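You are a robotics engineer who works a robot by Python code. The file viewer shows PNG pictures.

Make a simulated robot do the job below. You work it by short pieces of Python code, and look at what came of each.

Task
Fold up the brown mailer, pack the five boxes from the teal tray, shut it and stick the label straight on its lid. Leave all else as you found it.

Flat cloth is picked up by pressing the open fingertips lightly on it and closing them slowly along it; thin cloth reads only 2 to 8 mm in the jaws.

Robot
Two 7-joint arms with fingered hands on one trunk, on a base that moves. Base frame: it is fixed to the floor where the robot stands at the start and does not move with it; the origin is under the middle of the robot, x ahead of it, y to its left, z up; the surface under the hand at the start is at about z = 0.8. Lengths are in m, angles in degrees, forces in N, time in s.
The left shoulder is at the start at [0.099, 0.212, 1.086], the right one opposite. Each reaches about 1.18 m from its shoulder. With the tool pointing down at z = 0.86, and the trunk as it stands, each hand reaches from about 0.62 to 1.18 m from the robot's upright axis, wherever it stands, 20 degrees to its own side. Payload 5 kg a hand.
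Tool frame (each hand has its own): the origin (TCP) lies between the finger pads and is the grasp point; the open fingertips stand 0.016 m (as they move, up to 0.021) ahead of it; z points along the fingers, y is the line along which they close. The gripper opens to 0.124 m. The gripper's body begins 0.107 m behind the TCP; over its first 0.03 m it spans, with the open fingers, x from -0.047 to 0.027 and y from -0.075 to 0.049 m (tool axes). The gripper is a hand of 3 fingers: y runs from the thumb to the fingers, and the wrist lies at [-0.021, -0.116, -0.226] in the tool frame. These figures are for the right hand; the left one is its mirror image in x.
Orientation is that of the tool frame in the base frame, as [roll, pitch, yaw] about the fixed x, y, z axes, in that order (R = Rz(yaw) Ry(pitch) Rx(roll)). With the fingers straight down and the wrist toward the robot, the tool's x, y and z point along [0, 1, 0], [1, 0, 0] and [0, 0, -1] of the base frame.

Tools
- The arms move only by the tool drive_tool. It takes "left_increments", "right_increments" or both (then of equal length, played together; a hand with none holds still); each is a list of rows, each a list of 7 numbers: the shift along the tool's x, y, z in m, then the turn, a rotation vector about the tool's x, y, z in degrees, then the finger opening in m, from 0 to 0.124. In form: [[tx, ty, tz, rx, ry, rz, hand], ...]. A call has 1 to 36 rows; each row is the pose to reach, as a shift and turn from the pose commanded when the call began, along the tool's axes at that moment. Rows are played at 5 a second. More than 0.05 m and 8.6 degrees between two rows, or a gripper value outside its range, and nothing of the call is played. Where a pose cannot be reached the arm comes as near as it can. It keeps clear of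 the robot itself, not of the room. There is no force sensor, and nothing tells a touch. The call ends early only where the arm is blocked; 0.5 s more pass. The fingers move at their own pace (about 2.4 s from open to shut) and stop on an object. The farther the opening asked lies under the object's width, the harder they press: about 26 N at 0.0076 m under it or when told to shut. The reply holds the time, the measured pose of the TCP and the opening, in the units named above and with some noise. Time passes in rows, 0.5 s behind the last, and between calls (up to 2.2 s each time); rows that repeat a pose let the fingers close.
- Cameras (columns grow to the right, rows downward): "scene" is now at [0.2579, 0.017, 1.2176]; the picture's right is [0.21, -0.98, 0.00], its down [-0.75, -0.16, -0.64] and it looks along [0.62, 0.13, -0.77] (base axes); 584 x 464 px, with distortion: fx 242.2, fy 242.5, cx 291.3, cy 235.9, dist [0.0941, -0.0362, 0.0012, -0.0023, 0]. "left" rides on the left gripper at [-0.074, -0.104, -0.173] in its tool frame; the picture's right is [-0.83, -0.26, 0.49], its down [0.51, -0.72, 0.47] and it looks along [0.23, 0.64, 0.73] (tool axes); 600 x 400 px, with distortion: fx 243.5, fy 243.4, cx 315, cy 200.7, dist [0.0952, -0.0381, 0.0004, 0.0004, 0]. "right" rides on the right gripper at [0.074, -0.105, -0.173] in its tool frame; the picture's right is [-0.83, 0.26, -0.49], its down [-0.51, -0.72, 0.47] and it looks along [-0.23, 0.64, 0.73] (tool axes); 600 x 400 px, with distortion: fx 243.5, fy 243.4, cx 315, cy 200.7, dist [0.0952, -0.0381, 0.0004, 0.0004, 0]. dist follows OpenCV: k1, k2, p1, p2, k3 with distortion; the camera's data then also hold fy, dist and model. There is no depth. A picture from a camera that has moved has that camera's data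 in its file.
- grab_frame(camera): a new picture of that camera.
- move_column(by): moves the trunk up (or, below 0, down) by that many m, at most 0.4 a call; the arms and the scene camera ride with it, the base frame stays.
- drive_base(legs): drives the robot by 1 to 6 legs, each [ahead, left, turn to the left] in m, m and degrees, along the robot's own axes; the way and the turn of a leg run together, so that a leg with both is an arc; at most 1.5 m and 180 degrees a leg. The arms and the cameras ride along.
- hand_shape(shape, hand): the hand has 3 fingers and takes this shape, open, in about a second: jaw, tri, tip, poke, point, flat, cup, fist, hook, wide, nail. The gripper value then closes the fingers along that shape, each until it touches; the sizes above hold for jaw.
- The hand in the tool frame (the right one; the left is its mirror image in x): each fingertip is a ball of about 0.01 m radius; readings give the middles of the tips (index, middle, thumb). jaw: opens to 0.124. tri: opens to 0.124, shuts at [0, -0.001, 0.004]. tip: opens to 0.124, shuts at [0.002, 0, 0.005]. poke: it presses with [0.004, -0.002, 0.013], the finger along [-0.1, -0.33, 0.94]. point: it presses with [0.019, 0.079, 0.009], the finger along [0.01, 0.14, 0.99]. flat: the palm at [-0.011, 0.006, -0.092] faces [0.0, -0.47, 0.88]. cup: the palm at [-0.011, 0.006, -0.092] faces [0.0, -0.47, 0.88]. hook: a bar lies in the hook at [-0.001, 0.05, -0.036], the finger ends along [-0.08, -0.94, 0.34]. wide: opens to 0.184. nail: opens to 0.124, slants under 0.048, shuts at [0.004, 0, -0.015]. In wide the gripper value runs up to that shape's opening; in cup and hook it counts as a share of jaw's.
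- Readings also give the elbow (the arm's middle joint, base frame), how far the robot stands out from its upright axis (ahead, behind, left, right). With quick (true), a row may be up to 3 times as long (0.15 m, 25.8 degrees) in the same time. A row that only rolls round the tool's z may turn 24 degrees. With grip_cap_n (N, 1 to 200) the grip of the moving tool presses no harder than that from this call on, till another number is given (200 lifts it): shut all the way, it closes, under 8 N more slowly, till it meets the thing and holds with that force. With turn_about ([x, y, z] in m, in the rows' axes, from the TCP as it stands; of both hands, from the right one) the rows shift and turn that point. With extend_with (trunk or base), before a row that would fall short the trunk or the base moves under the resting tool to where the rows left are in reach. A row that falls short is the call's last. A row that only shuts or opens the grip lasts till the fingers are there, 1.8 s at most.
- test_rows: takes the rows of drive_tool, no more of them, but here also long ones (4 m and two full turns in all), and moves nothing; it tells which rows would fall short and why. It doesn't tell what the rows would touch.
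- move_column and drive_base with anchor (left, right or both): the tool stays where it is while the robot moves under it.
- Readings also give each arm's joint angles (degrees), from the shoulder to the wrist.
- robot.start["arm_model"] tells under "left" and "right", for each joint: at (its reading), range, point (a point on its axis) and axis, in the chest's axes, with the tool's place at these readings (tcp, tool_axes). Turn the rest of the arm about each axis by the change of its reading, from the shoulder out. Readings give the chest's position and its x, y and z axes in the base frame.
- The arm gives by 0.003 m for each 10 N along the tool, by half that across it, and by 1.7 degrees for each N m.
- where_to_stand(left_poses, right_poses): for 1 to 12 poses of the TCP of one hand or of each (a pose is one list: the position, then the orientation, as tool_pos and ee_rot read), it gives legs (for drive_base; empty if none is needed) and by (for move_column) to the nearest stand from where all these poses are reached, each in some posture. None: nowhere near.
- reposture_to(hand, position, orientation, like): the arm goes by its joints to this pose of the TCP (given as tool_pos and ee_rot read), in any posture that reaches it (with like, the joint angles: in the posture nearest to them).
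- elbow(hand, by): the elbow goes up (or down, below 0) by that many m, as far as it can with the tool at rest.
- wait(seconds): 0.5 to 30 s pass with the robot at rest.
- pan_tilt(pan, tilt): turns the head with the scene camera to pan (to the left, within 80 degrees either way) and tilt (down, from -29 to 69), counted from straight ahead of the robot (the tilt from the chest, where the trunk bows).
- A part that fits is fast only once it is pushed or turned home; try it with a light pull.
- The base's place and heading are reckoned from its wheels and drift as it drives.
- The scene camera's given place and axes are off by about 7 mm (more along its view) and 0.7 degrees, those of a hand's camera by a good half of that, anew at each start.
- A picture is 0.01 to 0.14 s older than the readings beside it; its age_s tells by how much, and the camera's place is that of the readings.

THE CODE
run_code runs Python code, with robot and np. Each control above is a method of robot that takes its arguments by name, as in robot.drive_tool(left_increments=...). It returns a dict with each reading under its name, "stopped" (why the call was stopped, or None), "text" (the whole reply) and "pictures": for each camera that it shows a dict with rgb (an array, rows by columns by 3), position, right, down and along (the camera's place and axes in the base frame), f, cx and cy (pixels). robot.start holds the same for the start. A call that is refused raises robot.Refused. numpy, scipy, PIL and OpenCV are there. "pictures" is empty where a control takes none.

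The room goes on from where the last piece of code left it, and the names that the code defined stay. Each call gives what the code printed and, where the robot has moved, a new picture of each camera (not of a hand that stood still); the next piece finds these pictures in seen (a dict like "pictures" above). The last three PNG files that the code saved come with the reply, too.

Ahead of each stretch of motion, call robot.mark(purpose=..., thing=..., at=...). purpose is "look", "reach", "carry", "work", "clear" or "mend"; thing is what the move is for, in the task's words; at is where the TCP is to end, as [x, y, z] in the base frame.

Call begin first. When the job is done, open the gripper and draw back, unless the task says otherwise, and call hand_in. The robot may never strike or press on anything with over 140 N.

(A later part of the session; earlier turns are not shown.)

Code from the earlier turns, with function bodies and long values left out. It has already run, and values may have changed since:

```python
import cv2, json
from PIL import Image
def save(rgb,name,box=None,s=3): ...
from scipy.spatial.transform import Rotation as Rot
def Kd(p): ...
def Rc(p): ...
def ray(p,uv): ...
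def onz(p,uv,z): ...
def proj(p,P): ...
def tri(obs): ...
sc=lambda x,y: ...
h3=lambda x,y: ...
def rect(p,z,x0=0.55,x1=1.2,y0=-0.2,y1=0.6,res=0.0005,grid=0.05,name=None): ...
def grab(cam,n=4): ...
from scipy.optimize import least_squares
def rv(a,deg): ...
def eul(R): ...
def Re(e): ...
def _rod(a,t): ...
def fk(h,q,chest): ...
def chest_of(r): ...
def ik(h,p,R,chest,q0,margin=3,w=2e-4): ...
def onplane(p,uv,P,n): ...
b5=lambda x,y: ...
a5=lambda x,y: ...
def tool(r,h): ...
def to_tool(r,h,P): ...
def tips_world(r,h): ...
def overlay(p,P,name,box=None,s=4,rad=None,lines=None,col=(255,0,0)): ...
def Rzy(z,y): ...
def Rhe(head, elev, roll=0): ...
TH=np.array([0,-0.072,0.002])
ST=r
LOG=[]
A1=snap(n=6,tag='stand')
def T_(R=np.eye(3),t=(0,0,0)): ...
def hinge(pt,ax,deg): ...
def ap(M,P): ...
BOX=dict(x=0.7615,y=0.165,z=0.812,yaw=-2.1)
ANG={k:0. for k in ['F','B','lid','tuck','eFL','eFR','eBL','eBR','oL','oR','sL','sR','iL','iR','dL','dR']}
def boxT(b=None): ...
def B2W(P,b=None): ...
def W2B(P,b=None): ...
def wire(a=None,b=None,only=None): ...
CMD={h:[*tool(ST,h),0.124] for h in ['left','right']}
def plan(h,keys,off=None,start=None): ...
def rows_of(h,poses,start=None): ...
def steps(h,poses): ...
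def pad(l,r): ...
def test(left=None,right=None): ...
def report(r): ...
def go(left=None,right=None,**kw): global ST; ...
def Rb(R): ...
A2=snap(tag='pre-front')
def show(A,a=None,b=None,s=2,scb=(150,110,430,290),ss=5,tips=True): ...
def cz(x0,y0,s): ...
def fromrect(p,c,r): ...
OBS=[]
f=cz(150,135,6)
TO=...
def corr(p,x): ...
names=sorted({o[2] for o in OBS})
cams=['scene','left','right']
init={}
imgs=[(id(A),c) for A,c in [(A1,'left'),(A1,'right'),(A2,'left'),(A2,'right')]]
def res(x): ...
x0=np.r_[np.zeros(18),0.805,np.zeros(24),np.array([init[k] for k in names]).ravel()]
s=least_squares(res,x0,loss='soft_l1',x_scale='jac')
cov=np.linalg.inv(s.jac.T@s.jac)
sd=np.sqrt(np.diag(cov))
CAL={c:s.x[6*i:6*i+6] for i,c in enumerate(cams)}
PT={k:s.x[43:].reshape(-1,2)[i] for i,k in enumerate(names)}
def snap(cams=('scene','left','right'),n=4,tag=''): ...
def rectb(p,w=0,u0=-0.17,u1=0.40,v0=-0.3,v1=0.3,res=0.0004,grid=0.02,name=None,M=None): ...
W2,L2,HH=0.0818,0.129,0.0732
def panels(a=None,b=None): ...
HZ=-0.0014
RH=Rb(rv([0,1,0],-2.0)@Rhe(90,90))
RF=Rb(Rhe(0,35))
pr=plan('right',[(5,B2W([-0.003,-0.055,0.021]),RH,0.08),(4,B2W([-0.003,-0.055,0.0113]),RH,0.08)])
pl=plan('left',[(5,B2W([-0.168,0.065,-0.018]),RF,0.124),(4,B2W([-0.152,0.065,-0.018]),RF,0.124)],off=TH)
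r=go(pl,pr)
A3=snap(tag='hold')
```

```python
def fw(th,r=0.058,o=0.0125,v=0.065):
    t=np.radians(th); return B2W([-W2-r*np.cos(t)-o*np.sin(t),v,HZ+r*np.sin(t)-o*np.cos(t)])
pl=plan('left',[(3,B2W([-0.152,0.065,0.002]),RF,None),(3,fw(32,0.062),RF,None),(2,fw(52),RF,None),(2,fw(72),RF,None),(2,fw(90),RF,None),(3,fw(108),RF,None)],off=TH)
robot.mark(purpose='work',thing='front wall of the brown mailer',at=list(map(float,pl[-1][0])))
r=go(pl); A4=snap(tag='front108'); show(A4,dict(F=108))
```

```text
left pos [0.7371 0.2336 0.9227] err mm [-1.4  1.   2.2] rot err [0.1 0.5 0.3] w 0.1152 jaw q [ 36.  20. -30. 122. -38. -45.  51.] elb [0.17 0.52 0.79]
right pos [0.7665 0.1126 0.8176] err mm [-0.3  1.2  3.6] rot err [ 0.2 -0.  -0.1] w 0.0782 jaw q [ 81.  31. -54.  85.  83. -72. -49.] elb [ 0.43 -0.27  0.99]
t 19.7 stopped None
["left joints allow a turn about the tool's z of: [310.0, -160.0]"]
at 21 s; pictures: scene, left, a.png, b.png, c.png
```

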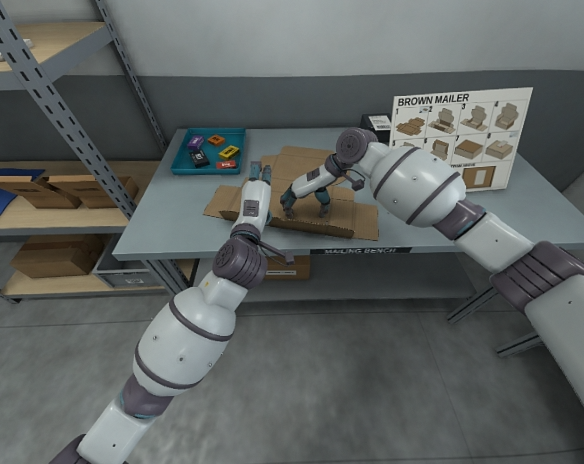

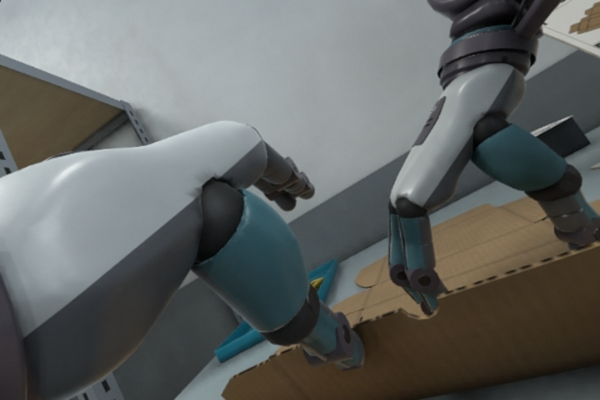

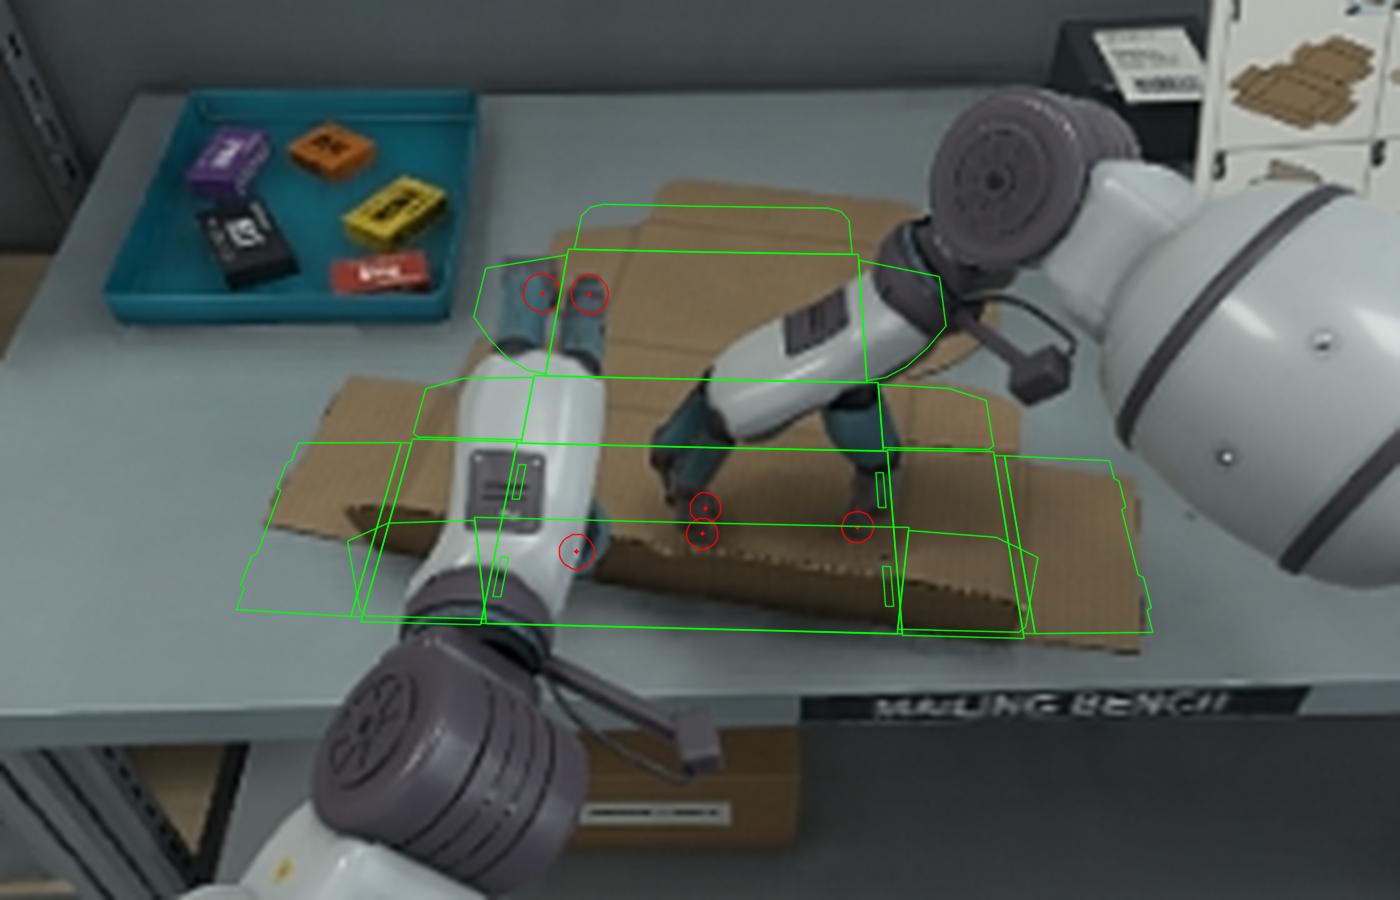

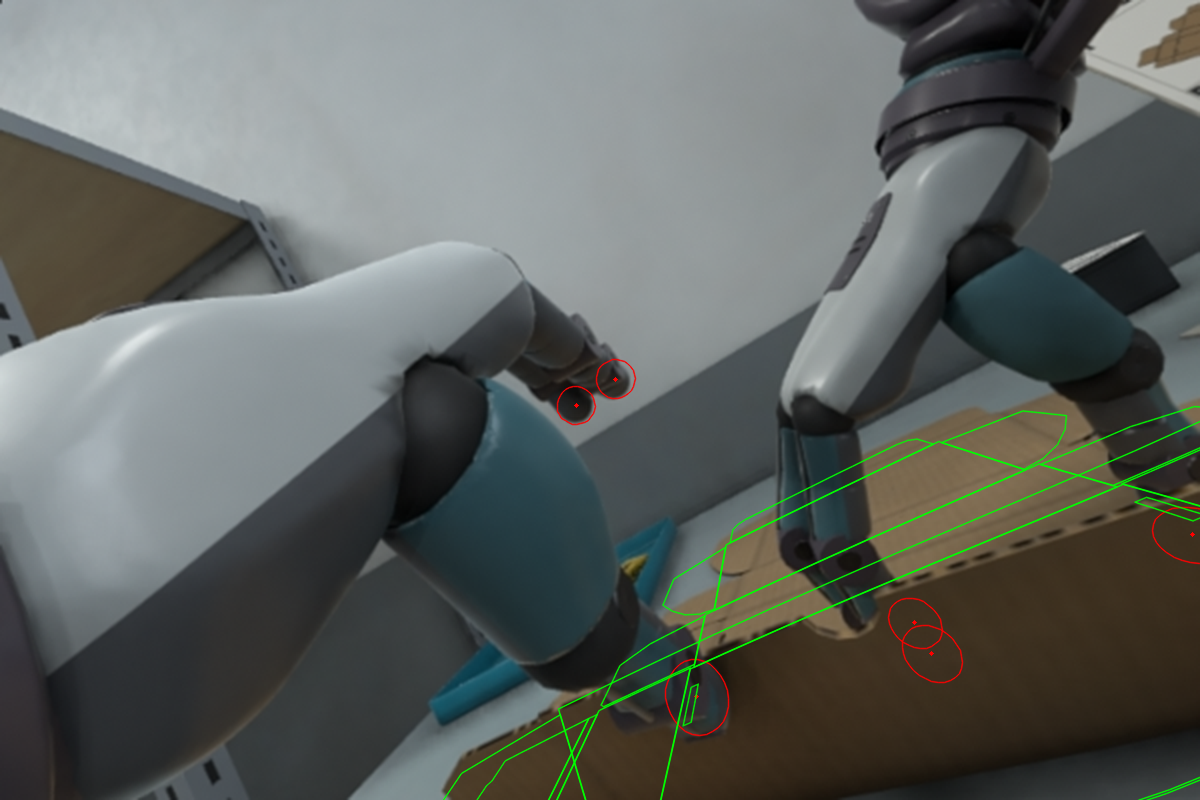

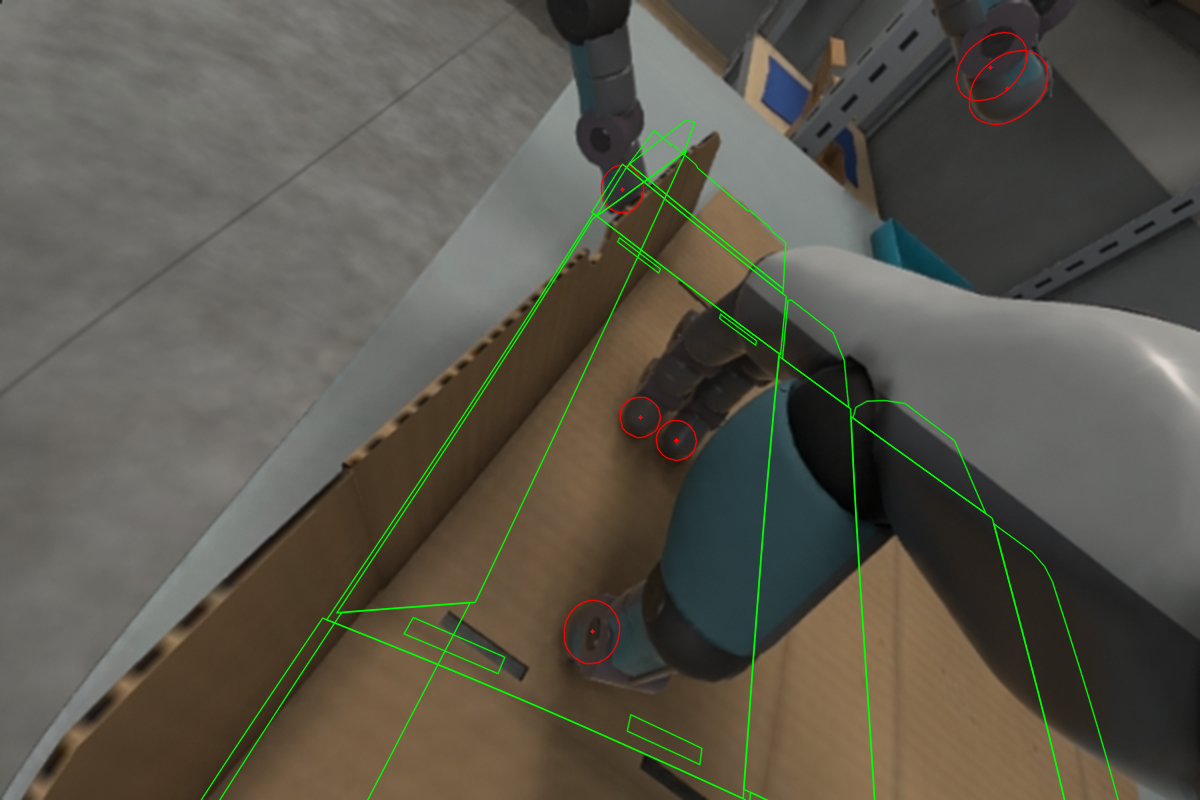

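```python
def fit(obs,free,a0=None,b0=None,verbose=True,prior=None):
    """obs: (pic, panel, flat coords (u,v[,w]), uv) point obs; or (pic,panel,((u,v),(u,v)),uv) point-on-line obs"""
    a0={**ANG,**(a0 or {})}; b0=dict(b0 or BOX); sc_={k:(1e-3 if k in 'xyz' else 1.) for k in free}
    def un(x):
        a=dict(a0); b=dict(b0)
        for k,v in zip(free,x):
            if k in ('x','y','z','yaw','pitch','roll'): b[k]=b0.get(k,0)+v*sc_[k]
            else: a[k]=a0[k]+v
        return a,b
    def res(x):
        a,b=un(x); Pn=panels(a,b); o=[]
        for p,pn,c,uv in obs:
            c=np.array(c,float)
            if c.shape[-1]==2: c=np.concatenate([c,np.zeros(c.shape[:-1]+(1,))],-1)
            X=ap(Pn[pn][0],c)
            if c.ndim==1: o+=list(proj(p,X)[0]-uv)
            else:
                O,v=ray(p,uv); n=np.cross(X[0]-O,X[1]-O); n/=np.linalg.norm(n); o+=[(n@v)*p['f'],0]
        return np.r_[o,x*(prior or 0.01)]
    s=least_squares(res,np.zeros(len(free)),loss='soft_l1'); a,b=un(s.x)
    if verbose:
        sd=np.sqrt(np.diag(np.linalg.inv(s.jac.T@s.jac)))
        print({k:(round(b[k],4) if k in b else round(a[k],1),round(e,1)) for k,e in zip(free,sd)}); print('res',np.round(np.linalg.norm(res(s.x)[:2*len(obs)].reshape(-1,2),axis=1),1))
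    return a,b
s5=cz(150,110,5); h2=cz(0,0,2); A=A4
obs=[(A['scene'],'iL',(-.0757,.2793),s5(265,523)),(A['scene'],'iL',(.0757,.2793),s5(347,377)),(A['scene'],'iR',(-.0757,-.2793),s5(1140,649)),(A['scene'],'iR',(.0757,-.2793),s5(1140,478)),
(A['right'],'floor',(-.0433,-.1225),h2(485,646)),(A['right'],'F',(-.155,-.1262),h2(346,468)),(A['right'],'eFL',(-.137,.2025),h2(718,136)),(A['left'],'F',(-.155,-.011,-.003),h2(893,587))]
a,b=fit(obs,['x','y','yaw','F'],dict(F=80))
show(A4,a,b); print(ST['left_fingertips'],ST['right_fingertips']); print(W2B(tips_world(ST,'right'),b),W2B(tips_world(ST,'left'),b))
```

```text
{'x': (np.float64(0.7993), np.float64(0.9)), 'y': (np.float64(0.1597), np.float64(0.6)), 'yaw': (np.float64(-11.3524), np.float64(0.3)), 'F': (np.float64(71.1), np.float64(0.9))}
res [0.5 0.7 0.5 1.1 0.5 2.1 2.4 9.6]
[[-0.0098, 0.0715, 0.0044], [0.0163, 0.0714, 0.0054], [-0.0005, -0.0709, 0.0027]] [[0.0076, 0.0497, 0.0053], [-0.0147, 0.0486, 0.0048], [-0.0002, -0.0502, 0.0035]]
[[-0.0379 -0.0047  0.0095]
 [-0.0158 -0.0023  0.0108]
 [-0.0147 -0.1022  0.0112]] [[-0.0294  0.0578  0.1756]
 [-0.0329  0.0836  0.175 ]
 [-0.1139  0.0535  0.0607]]
at 21 s; pictures: a.png, b.png, c.png
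```

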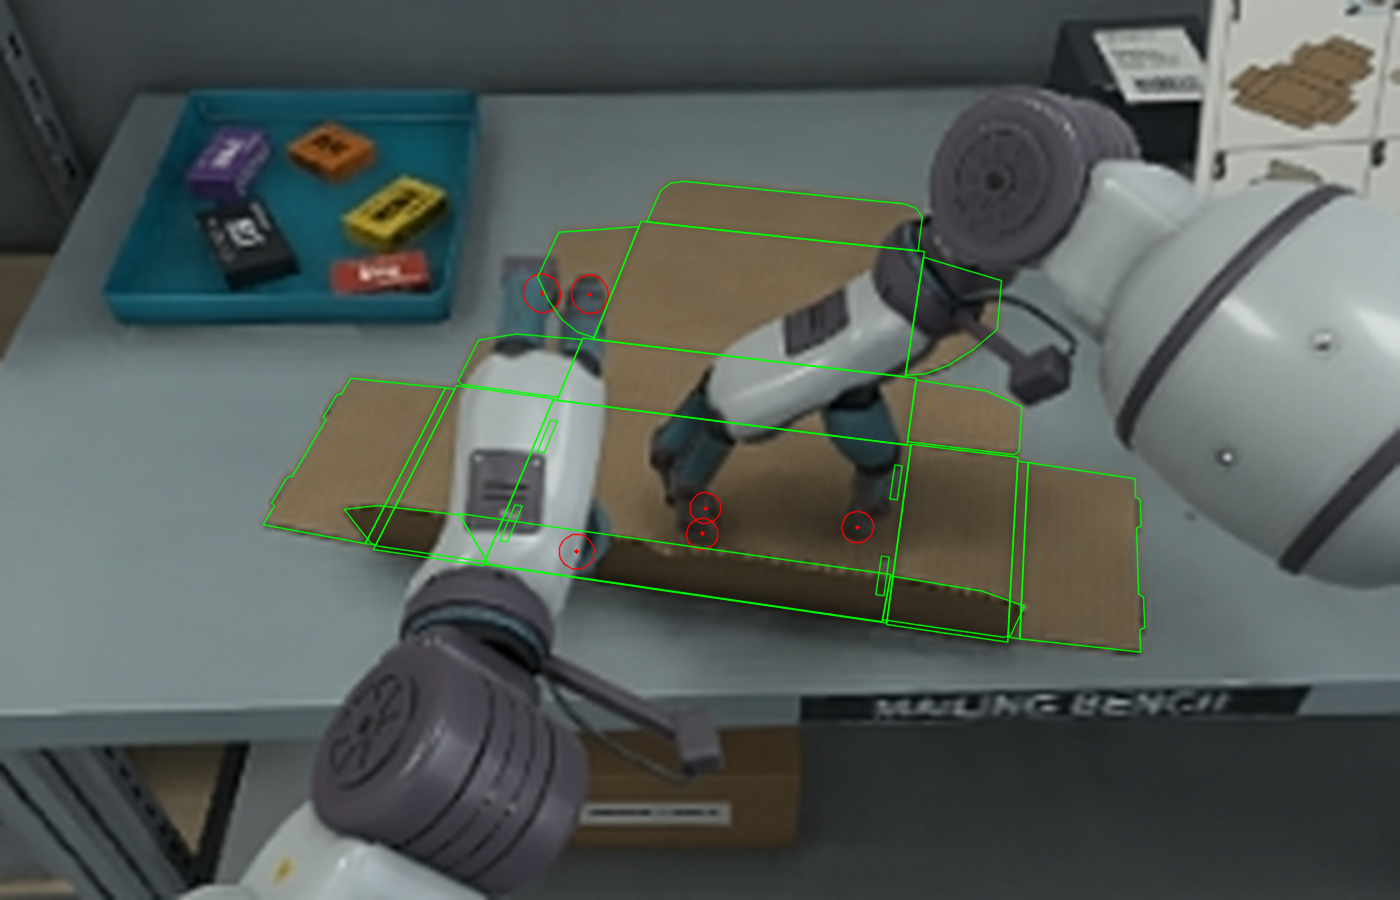

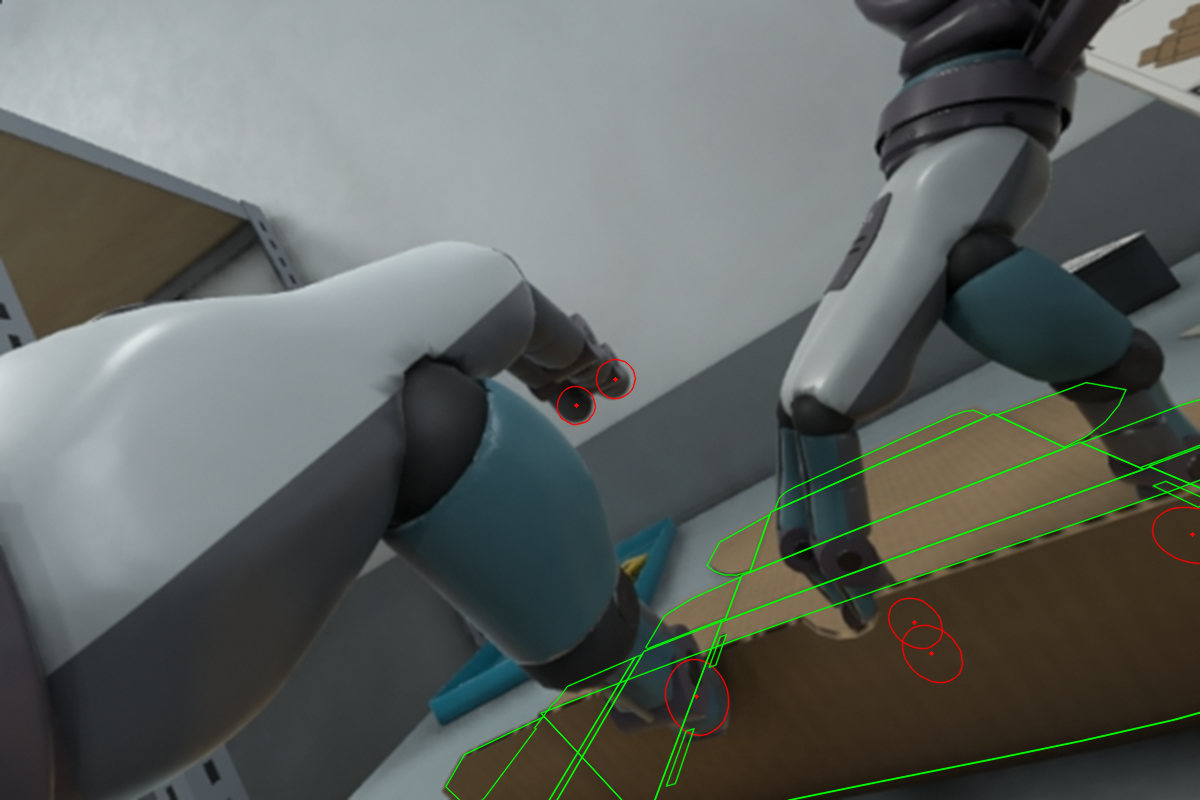

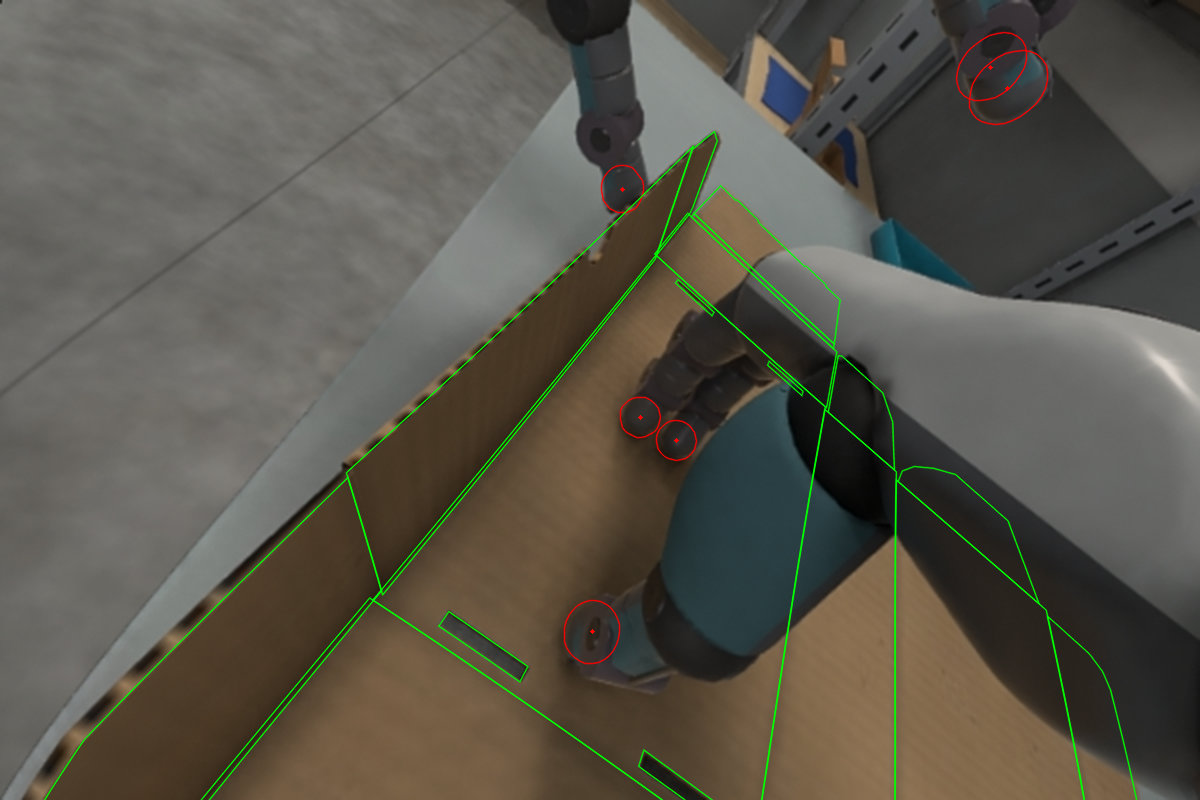

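```python
print(ST['pictures'].keys(), ST['left_tool_pos'], ST['right_tool_pos'])
p1=ST['pictures']['left']['rgb']; p2=A4['left']['rgb']; p3=grab('left',3)['rgb']
Image.fromarray(np.vstack([cv2.resize(p[220:400,200:600],None,fx=3,fy=3,interpolation=cv2.INTER_CUBIC) for p in (p1,p2,p3)])).save('a.png')
q1=ST['pictures']['scene']['rgb']; q2=A4['scene']['rgb']
Image.fromarray(np.vstack([cv2.resize(p[140:260,190:400],None,fx=6,fy=6,interpolation=cv2.INTER_CUBIC) for p in (q1,q2)])).save('b.png')
save(A3['left']['rgb'],'c.png',(340,130,520,250),8)
print(A4['left_raw']['position'],ST['pictures']['left']['position'],A4['right_raw']['position'],A3['right_raw']['position'])
```

```text
dict_keys([]) [0.7371, 0.2336, 0.9227] [0.7665, 0.1126, 0.8176]
Traceback (most recent call last):
  File "code19", line 3, in <module>
    p1=ST['pictures']['left']['rgb']; p2=A4['left']['rgb']; p3=grab('left',3)['rgb']
       ~~~~~~~~~~~~~~^^^^^^^^
KeyError: 'left'
at 21 s; pictures: none, as the robot has not moved
```

```python
p2=A4['left']['rgb']; p3=grab('left',3)['rgb']
Image.fromarray(np.vstack([cv2.resize(p[220:400,200:600],None,fx=3,fy=3,interpolation=cv2.INTER_CUBIC) for p in (p2,p3)])).save('a.png')
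save(A3['left']['rgb'],'c.png',(340,130,520,250),8)
save(A4['right']['rgb'],'b.png',(250,20,400,170),8)
print(A4['left_raw']['position'],grab('left',1)['position'],A4['right_raw']['position'],A3['right_raw']['position'],grab('right',1)['position'])
```

```text
[0.5323 0.1658 0.9363] [0.5324 0.1658 0.936 ] [0.6828 0.0095 0.9887] [0.6824 0.0099 0.9892] [0.6828 0.0095 0.9887]
at 25 s; pictures: a.png, c.png, b.png
```

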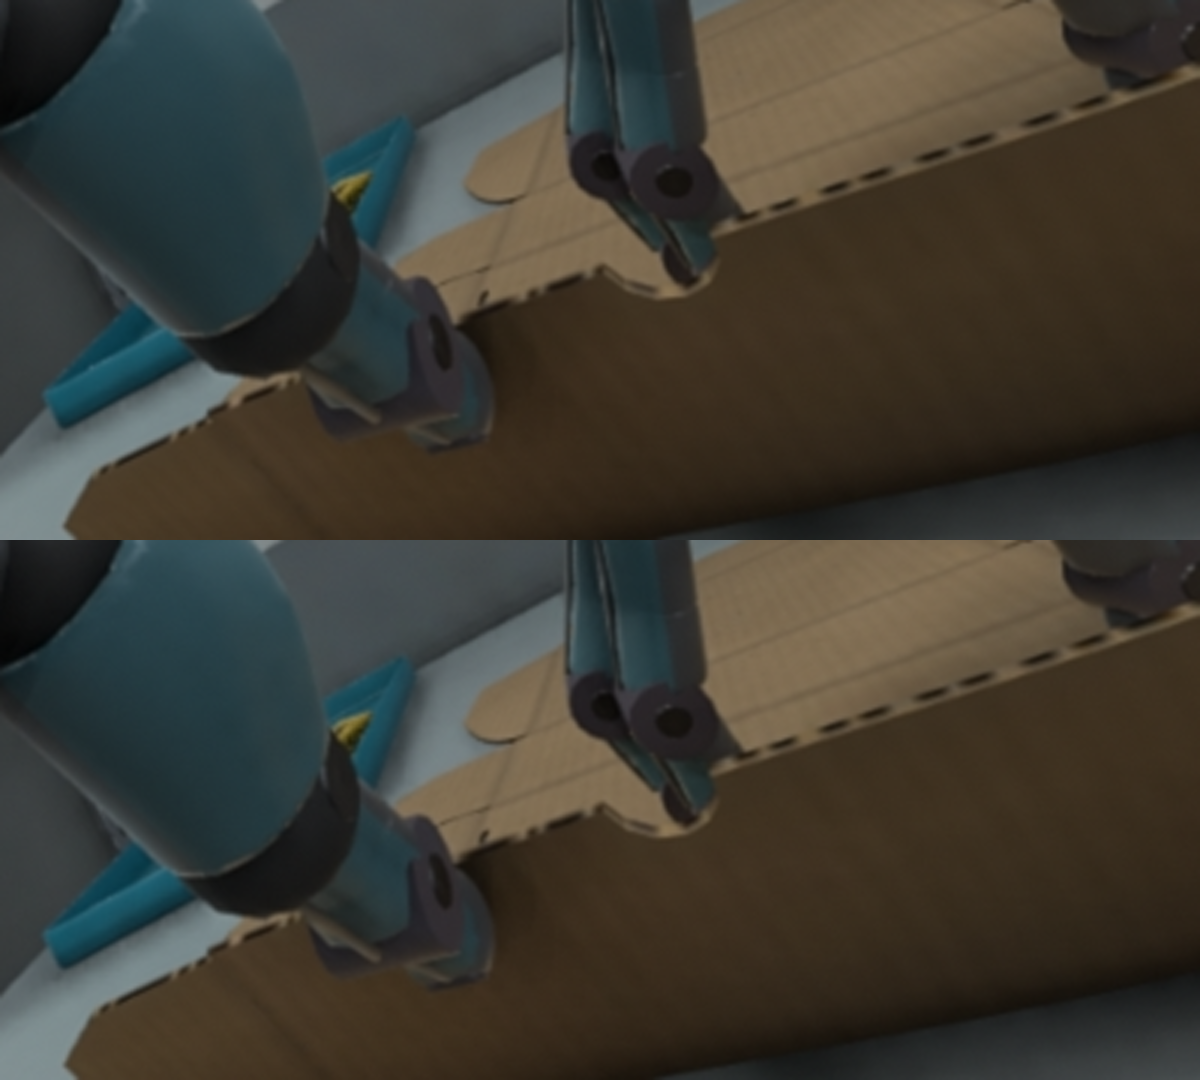

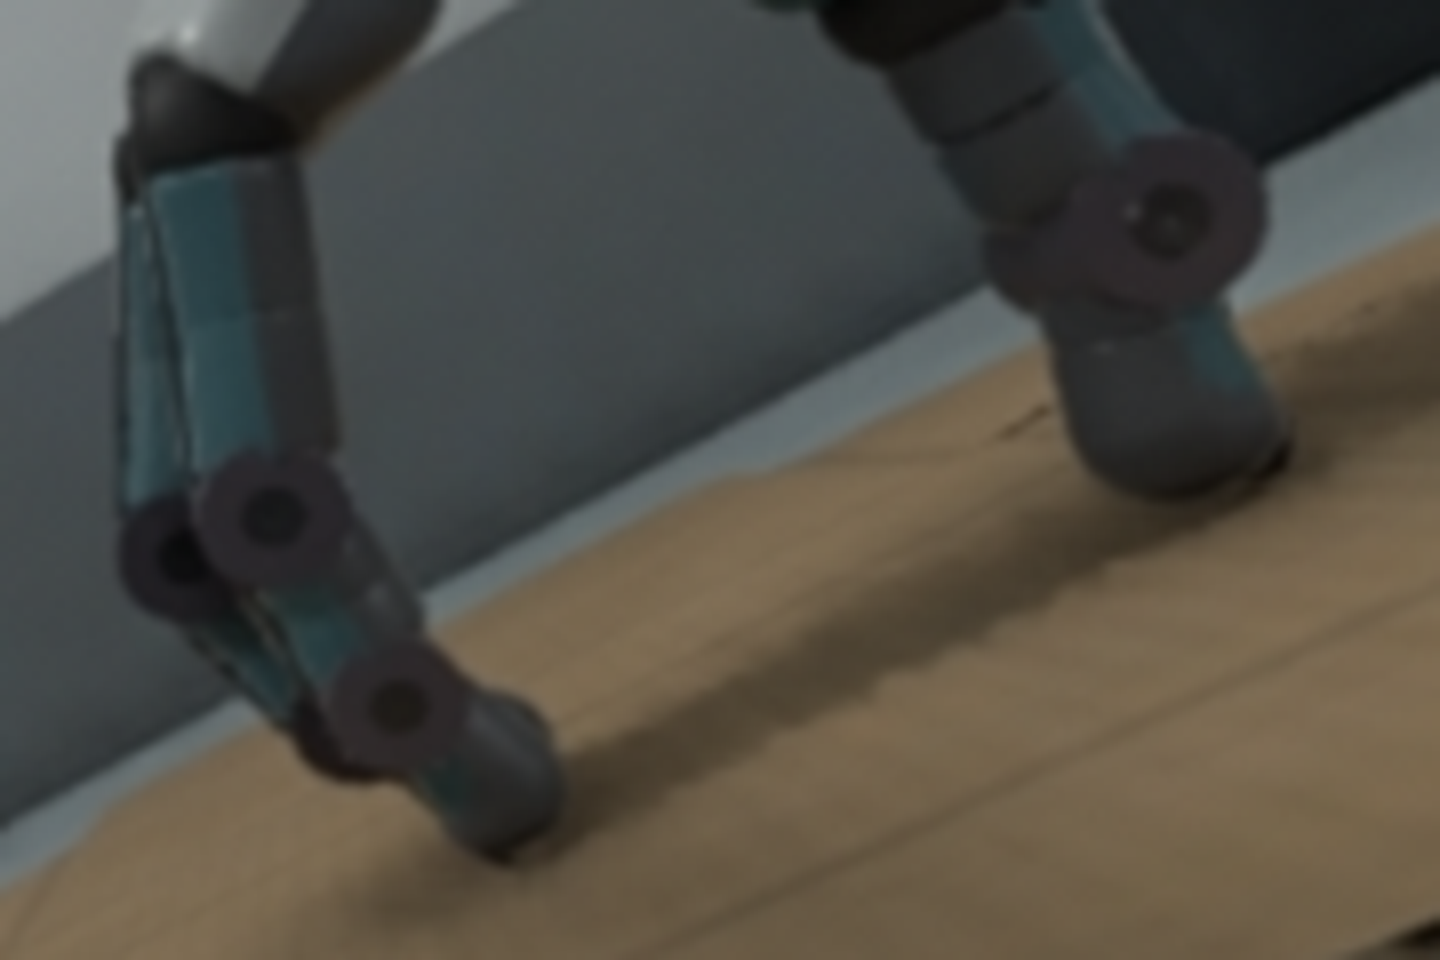

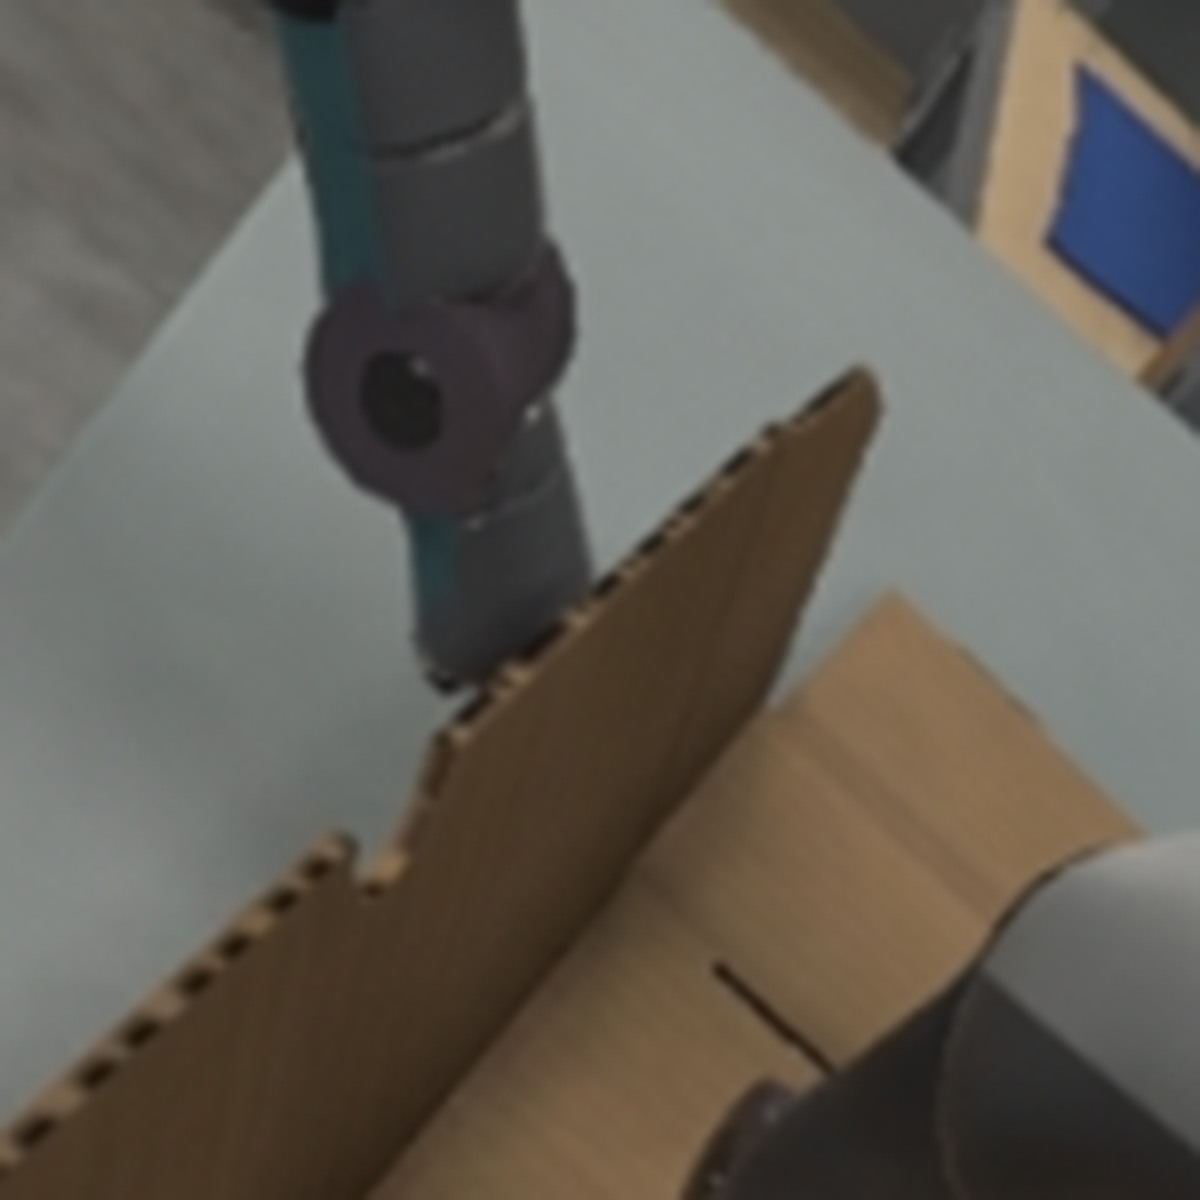

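```python
BOX.update(b)
RH=Rb(rv([0,1,0],-2.0)@Rhe(90,90)); RF=Rb(Rhe(4,24))
pl=plan('left',[(4,B2W([-0.150,0.05,0.045]),None,None),(5,B2W([-0.168,0.028,0.03]),RF,None)],off=TH)
p0=CMD['right'][0]
pr=plan('right',[(4,None,None,None),(3,p0+[0,0,0.014],None,0.095),(5,B2W([-0.003,-0.045,0.024]),RH,0.124),(4,B2W([-0.003,-0.045,0.0065]),RH,0.124)])
test(pl,pr)
robot.mark(purpose='mend',thing='brown mailer',at=list(map(float,pr[-1][0])))
r=go(pl,pr); print(r['right_fingertips'],W2B(tips_world(r,'right')),W2B(tips_world(r,'left')))
A5=snap(tag='released71'); show(A5,dict(F=45))
```

```text
left 16 rows, max step [0.012 3.666]
right 16 rows, max step [0.007 2.681]
every row is in reach
left fingertips at the last pose, as now bent (base frame): [[0.698, 0.203, 0.963], [0.703, 0.228, 0.963], [0.641, 0.219, 0.836]]
right fingertips at the last pose, as now bent (base frame): [[0.789, 0.167, 0.804], [0.811, 0.162, 0.805], [0.778, 0.066, 0.807]]
left pos [0.6664 0.2153 0.9007] err mm [-0.9 -1.4  1.4] rot err [0.  0.1 0.1] w 0.122 jaw q [ 22.  16. -26. 124. -64. -25.  69.] elb [0.05 0.49 0.77]
right pos [0.7868 0.118  0.8169] err mm [-0.7  1.8  7.7] rot err [ 1.  -0.3  0.1] w 0.119 jaw q [ 80.  30. -54.  84.  79. -68. -41.] elb [ 0.42 -0.27  0.99]
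t 30.3 stopped None
["left joints allow a turn about the tool's z of: [290.0, -20.0]", "right joints allow a turn about the tool's z of: [120.0, -140.0]"]
[[0.009, 0.0706, 0.004], [-0.0173, 0.0721, 0.0035], [0.0003, -0.073, 0.0016]] [[-0.013   0.0273  0.0111]
 [ 0.0133  0.0288  0.0126]
 [-0.0042 -0.1163  0.0113]] [[-0.1074  0.0209  0.1615]
 [-0.1084  0.047   0.161 ]
 [-0.1693  0.0263  0.0314]]
at 30 s; pictures: scene, right, left, a.png, b.png, c.png
```

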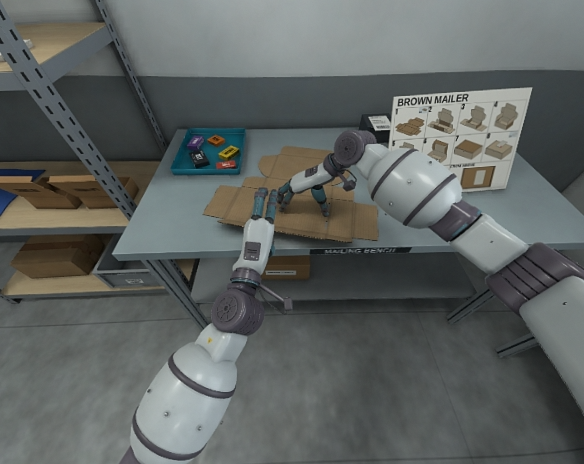

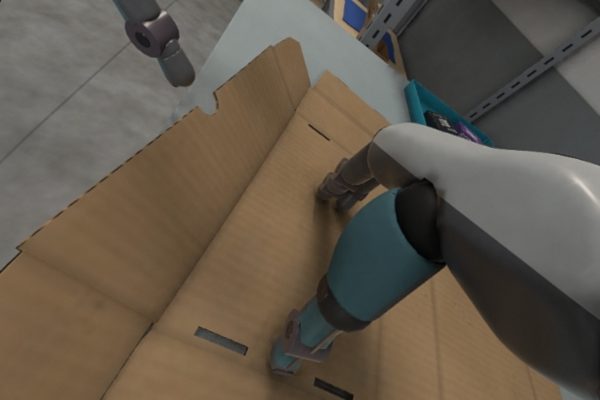

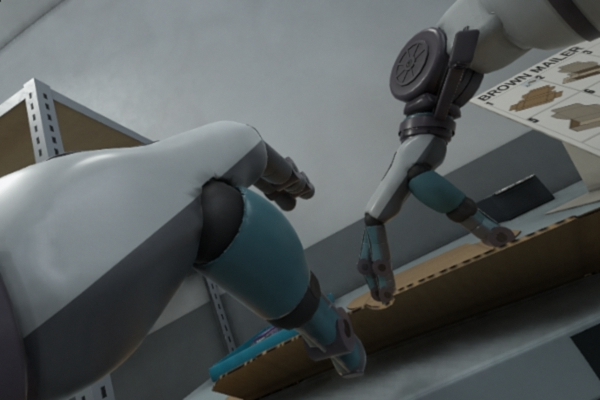

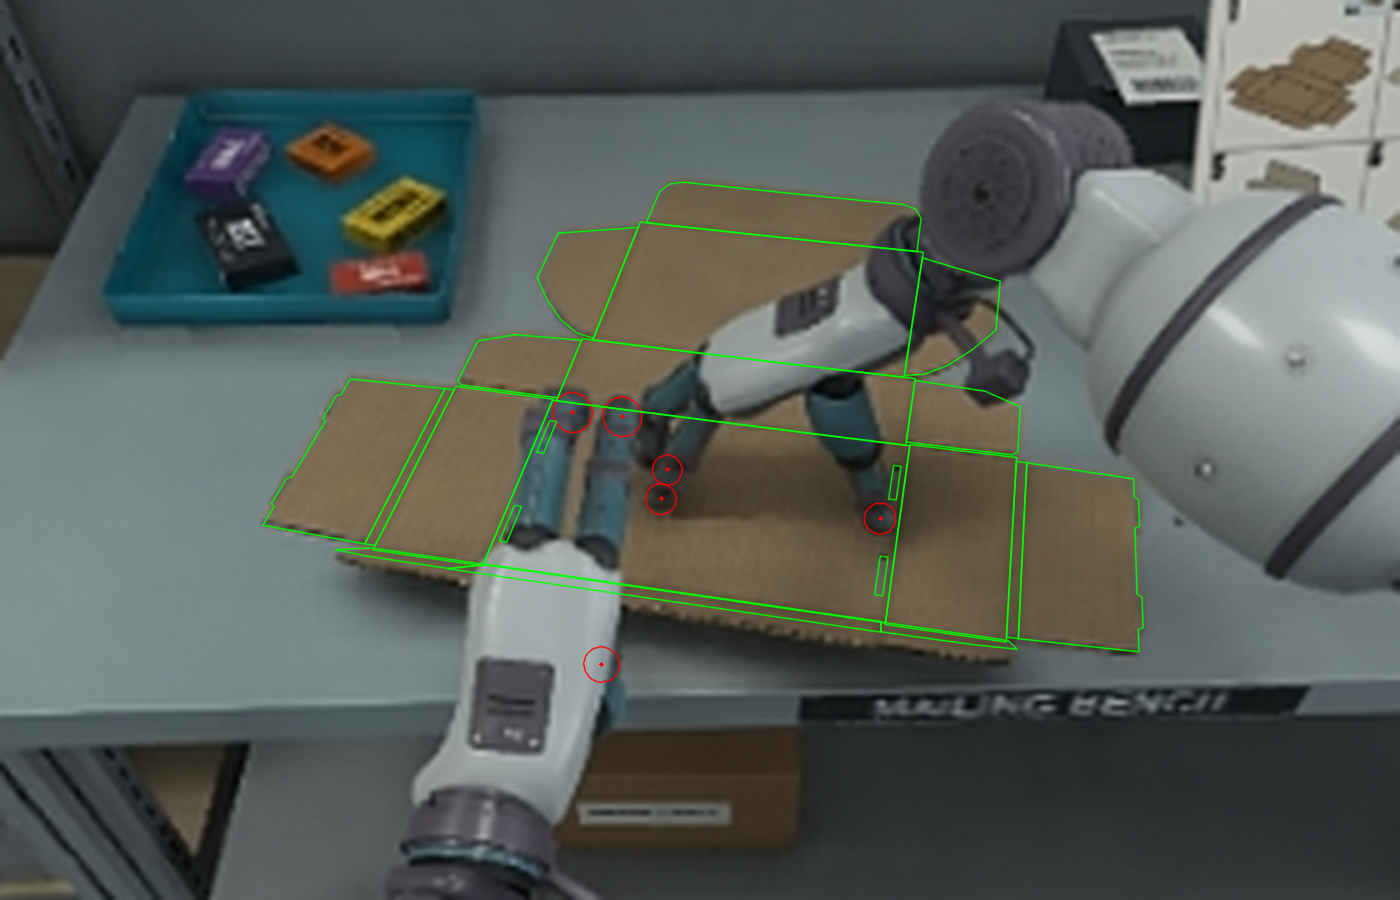

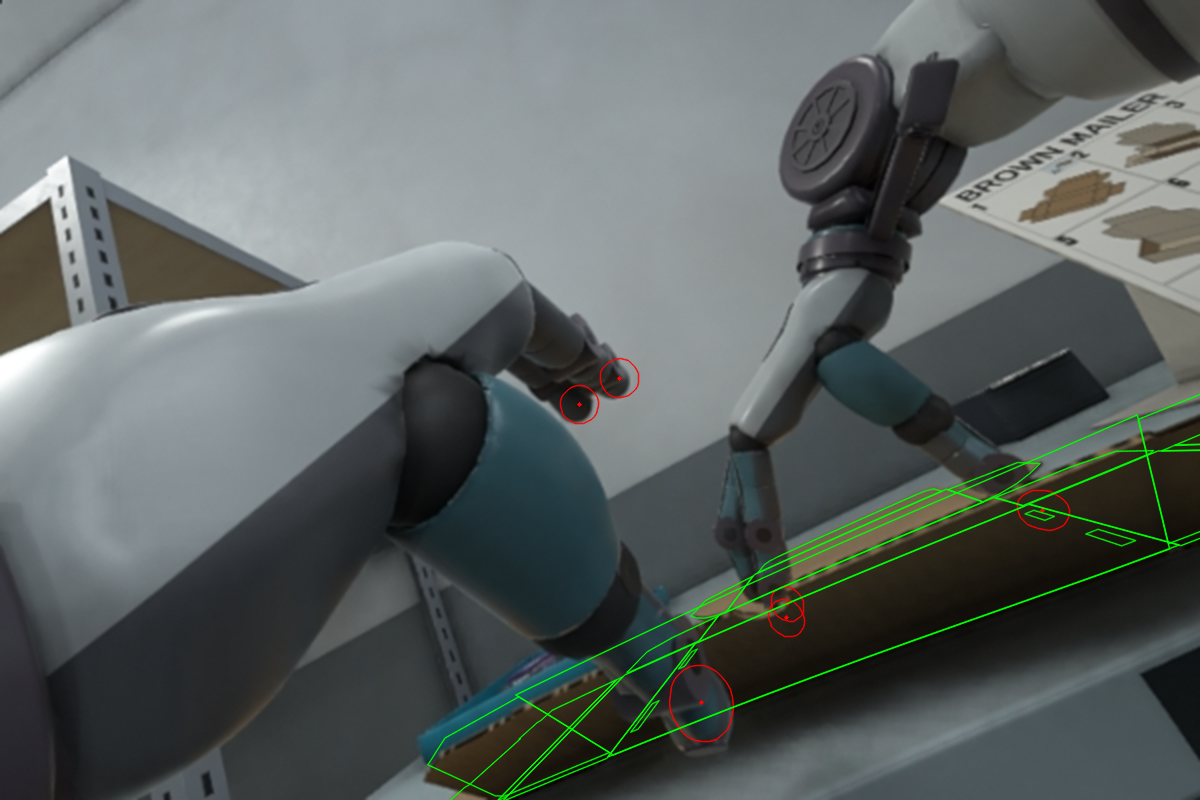

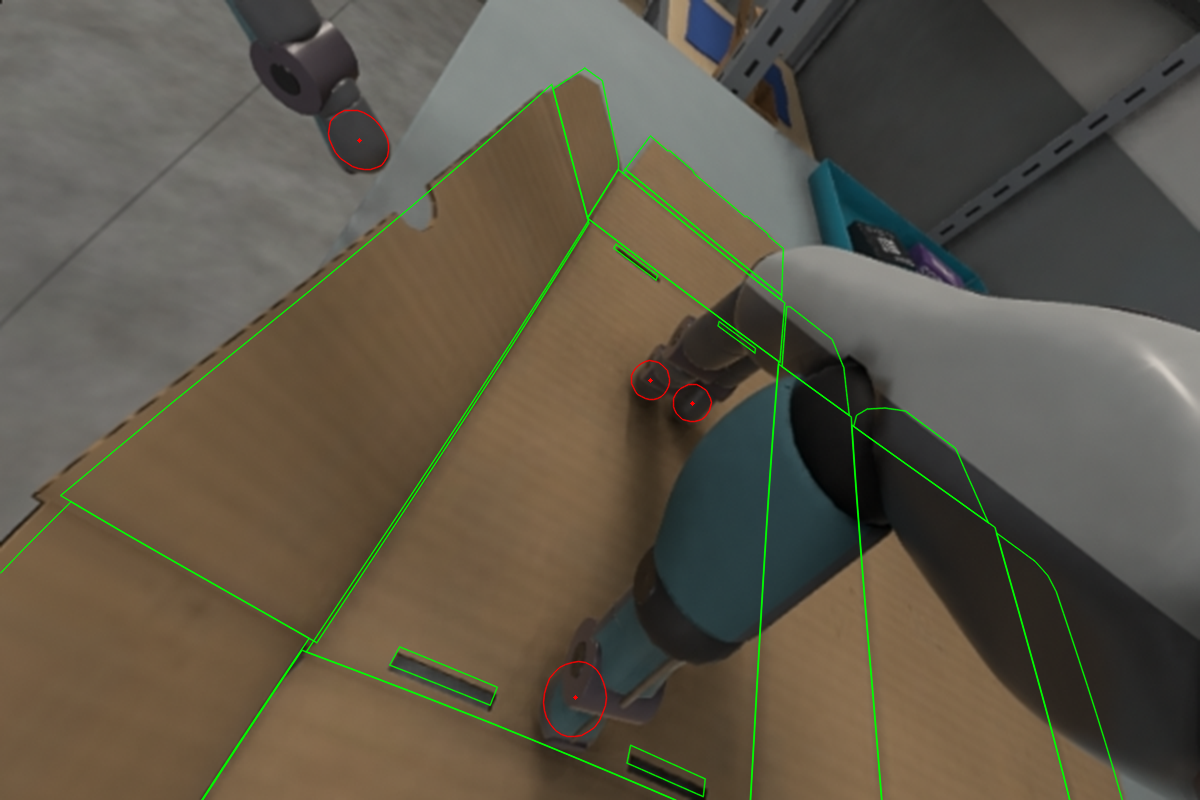

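```python
A=A5
obs=[(A['scene'],'iL',(-.0757,.2793),s5(265,523)),(A['scene'],'iR',(-.0757,-.2793),s5(1140,649)),
(A['right'],'floor',(-.0433,-.1225),h2(443,681)),(A['right'],'floor',(.0433,-.1225),h2(667,778)),(A['right'],'F',(-.155,-.1262),h2(38,497)),(A['right'],'F',(-.155,.011),h2(430,187)),(A['right'],'iL',(-.0757,.2793),h2(651,139))]
a,b=fit(obs,['x','y','yaw','F'],dict(F=40)); BOX.update(b)
f=lambda th,o=0.0125:fw(th,0.059,o,0.028)
pl=plan('left',[(3,f(38,0.014),RF,None),(2,f(55),RF,None),(2,f(75),RF,None),(2,f(95),RF,None),(2,f(114),RF,None),(4,f(132),RF,None)],off=TH)
robot.mark(purpose='work',thing='front wall of the brown mailer',at=list(map(float,pl[-1][0])))
r=go(pl); A6=snap(tag='front132'); show(A6,dict(F=132))
```

```text
{'x': (np.float64(0.8), np.float64(0.5)), 'y': (np.float64(0.1578), np.float64(0.3)), 'yaw': (np.float64(-11.6888), np.float64(0.2)), 'F': (np.float64(40.3), np.float64(0.9))}
res [0.3 0.7 0.5 0.2 0.2 1.1 0.7]
left pos [0.7812 0.1923 0.9228] err mm [-1.1  0.1  2.7] rot err [0.2 0.7 0.1] w 0.1185 jaw q [ 37.  14. -28. 112. -54. -27.  64.] elb [0.18 0.47 0.77]
right pos [0.7885 0.118  0.8172] err mm [1.  1.8 8. ] rot err [ 1.  -0.5 -0.4] w 0.1143 jaw q [ 80.  30. -54.  84.  78. -68. -41.] elb [ 0.42 -0.27  0.99]
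t 33.7 stopped None
["left joints allow a turn about the tool's z of: [140.0, -180.0]"]
at 35 s; pictures: scene, right, left, a.png, b.png, c.png
```

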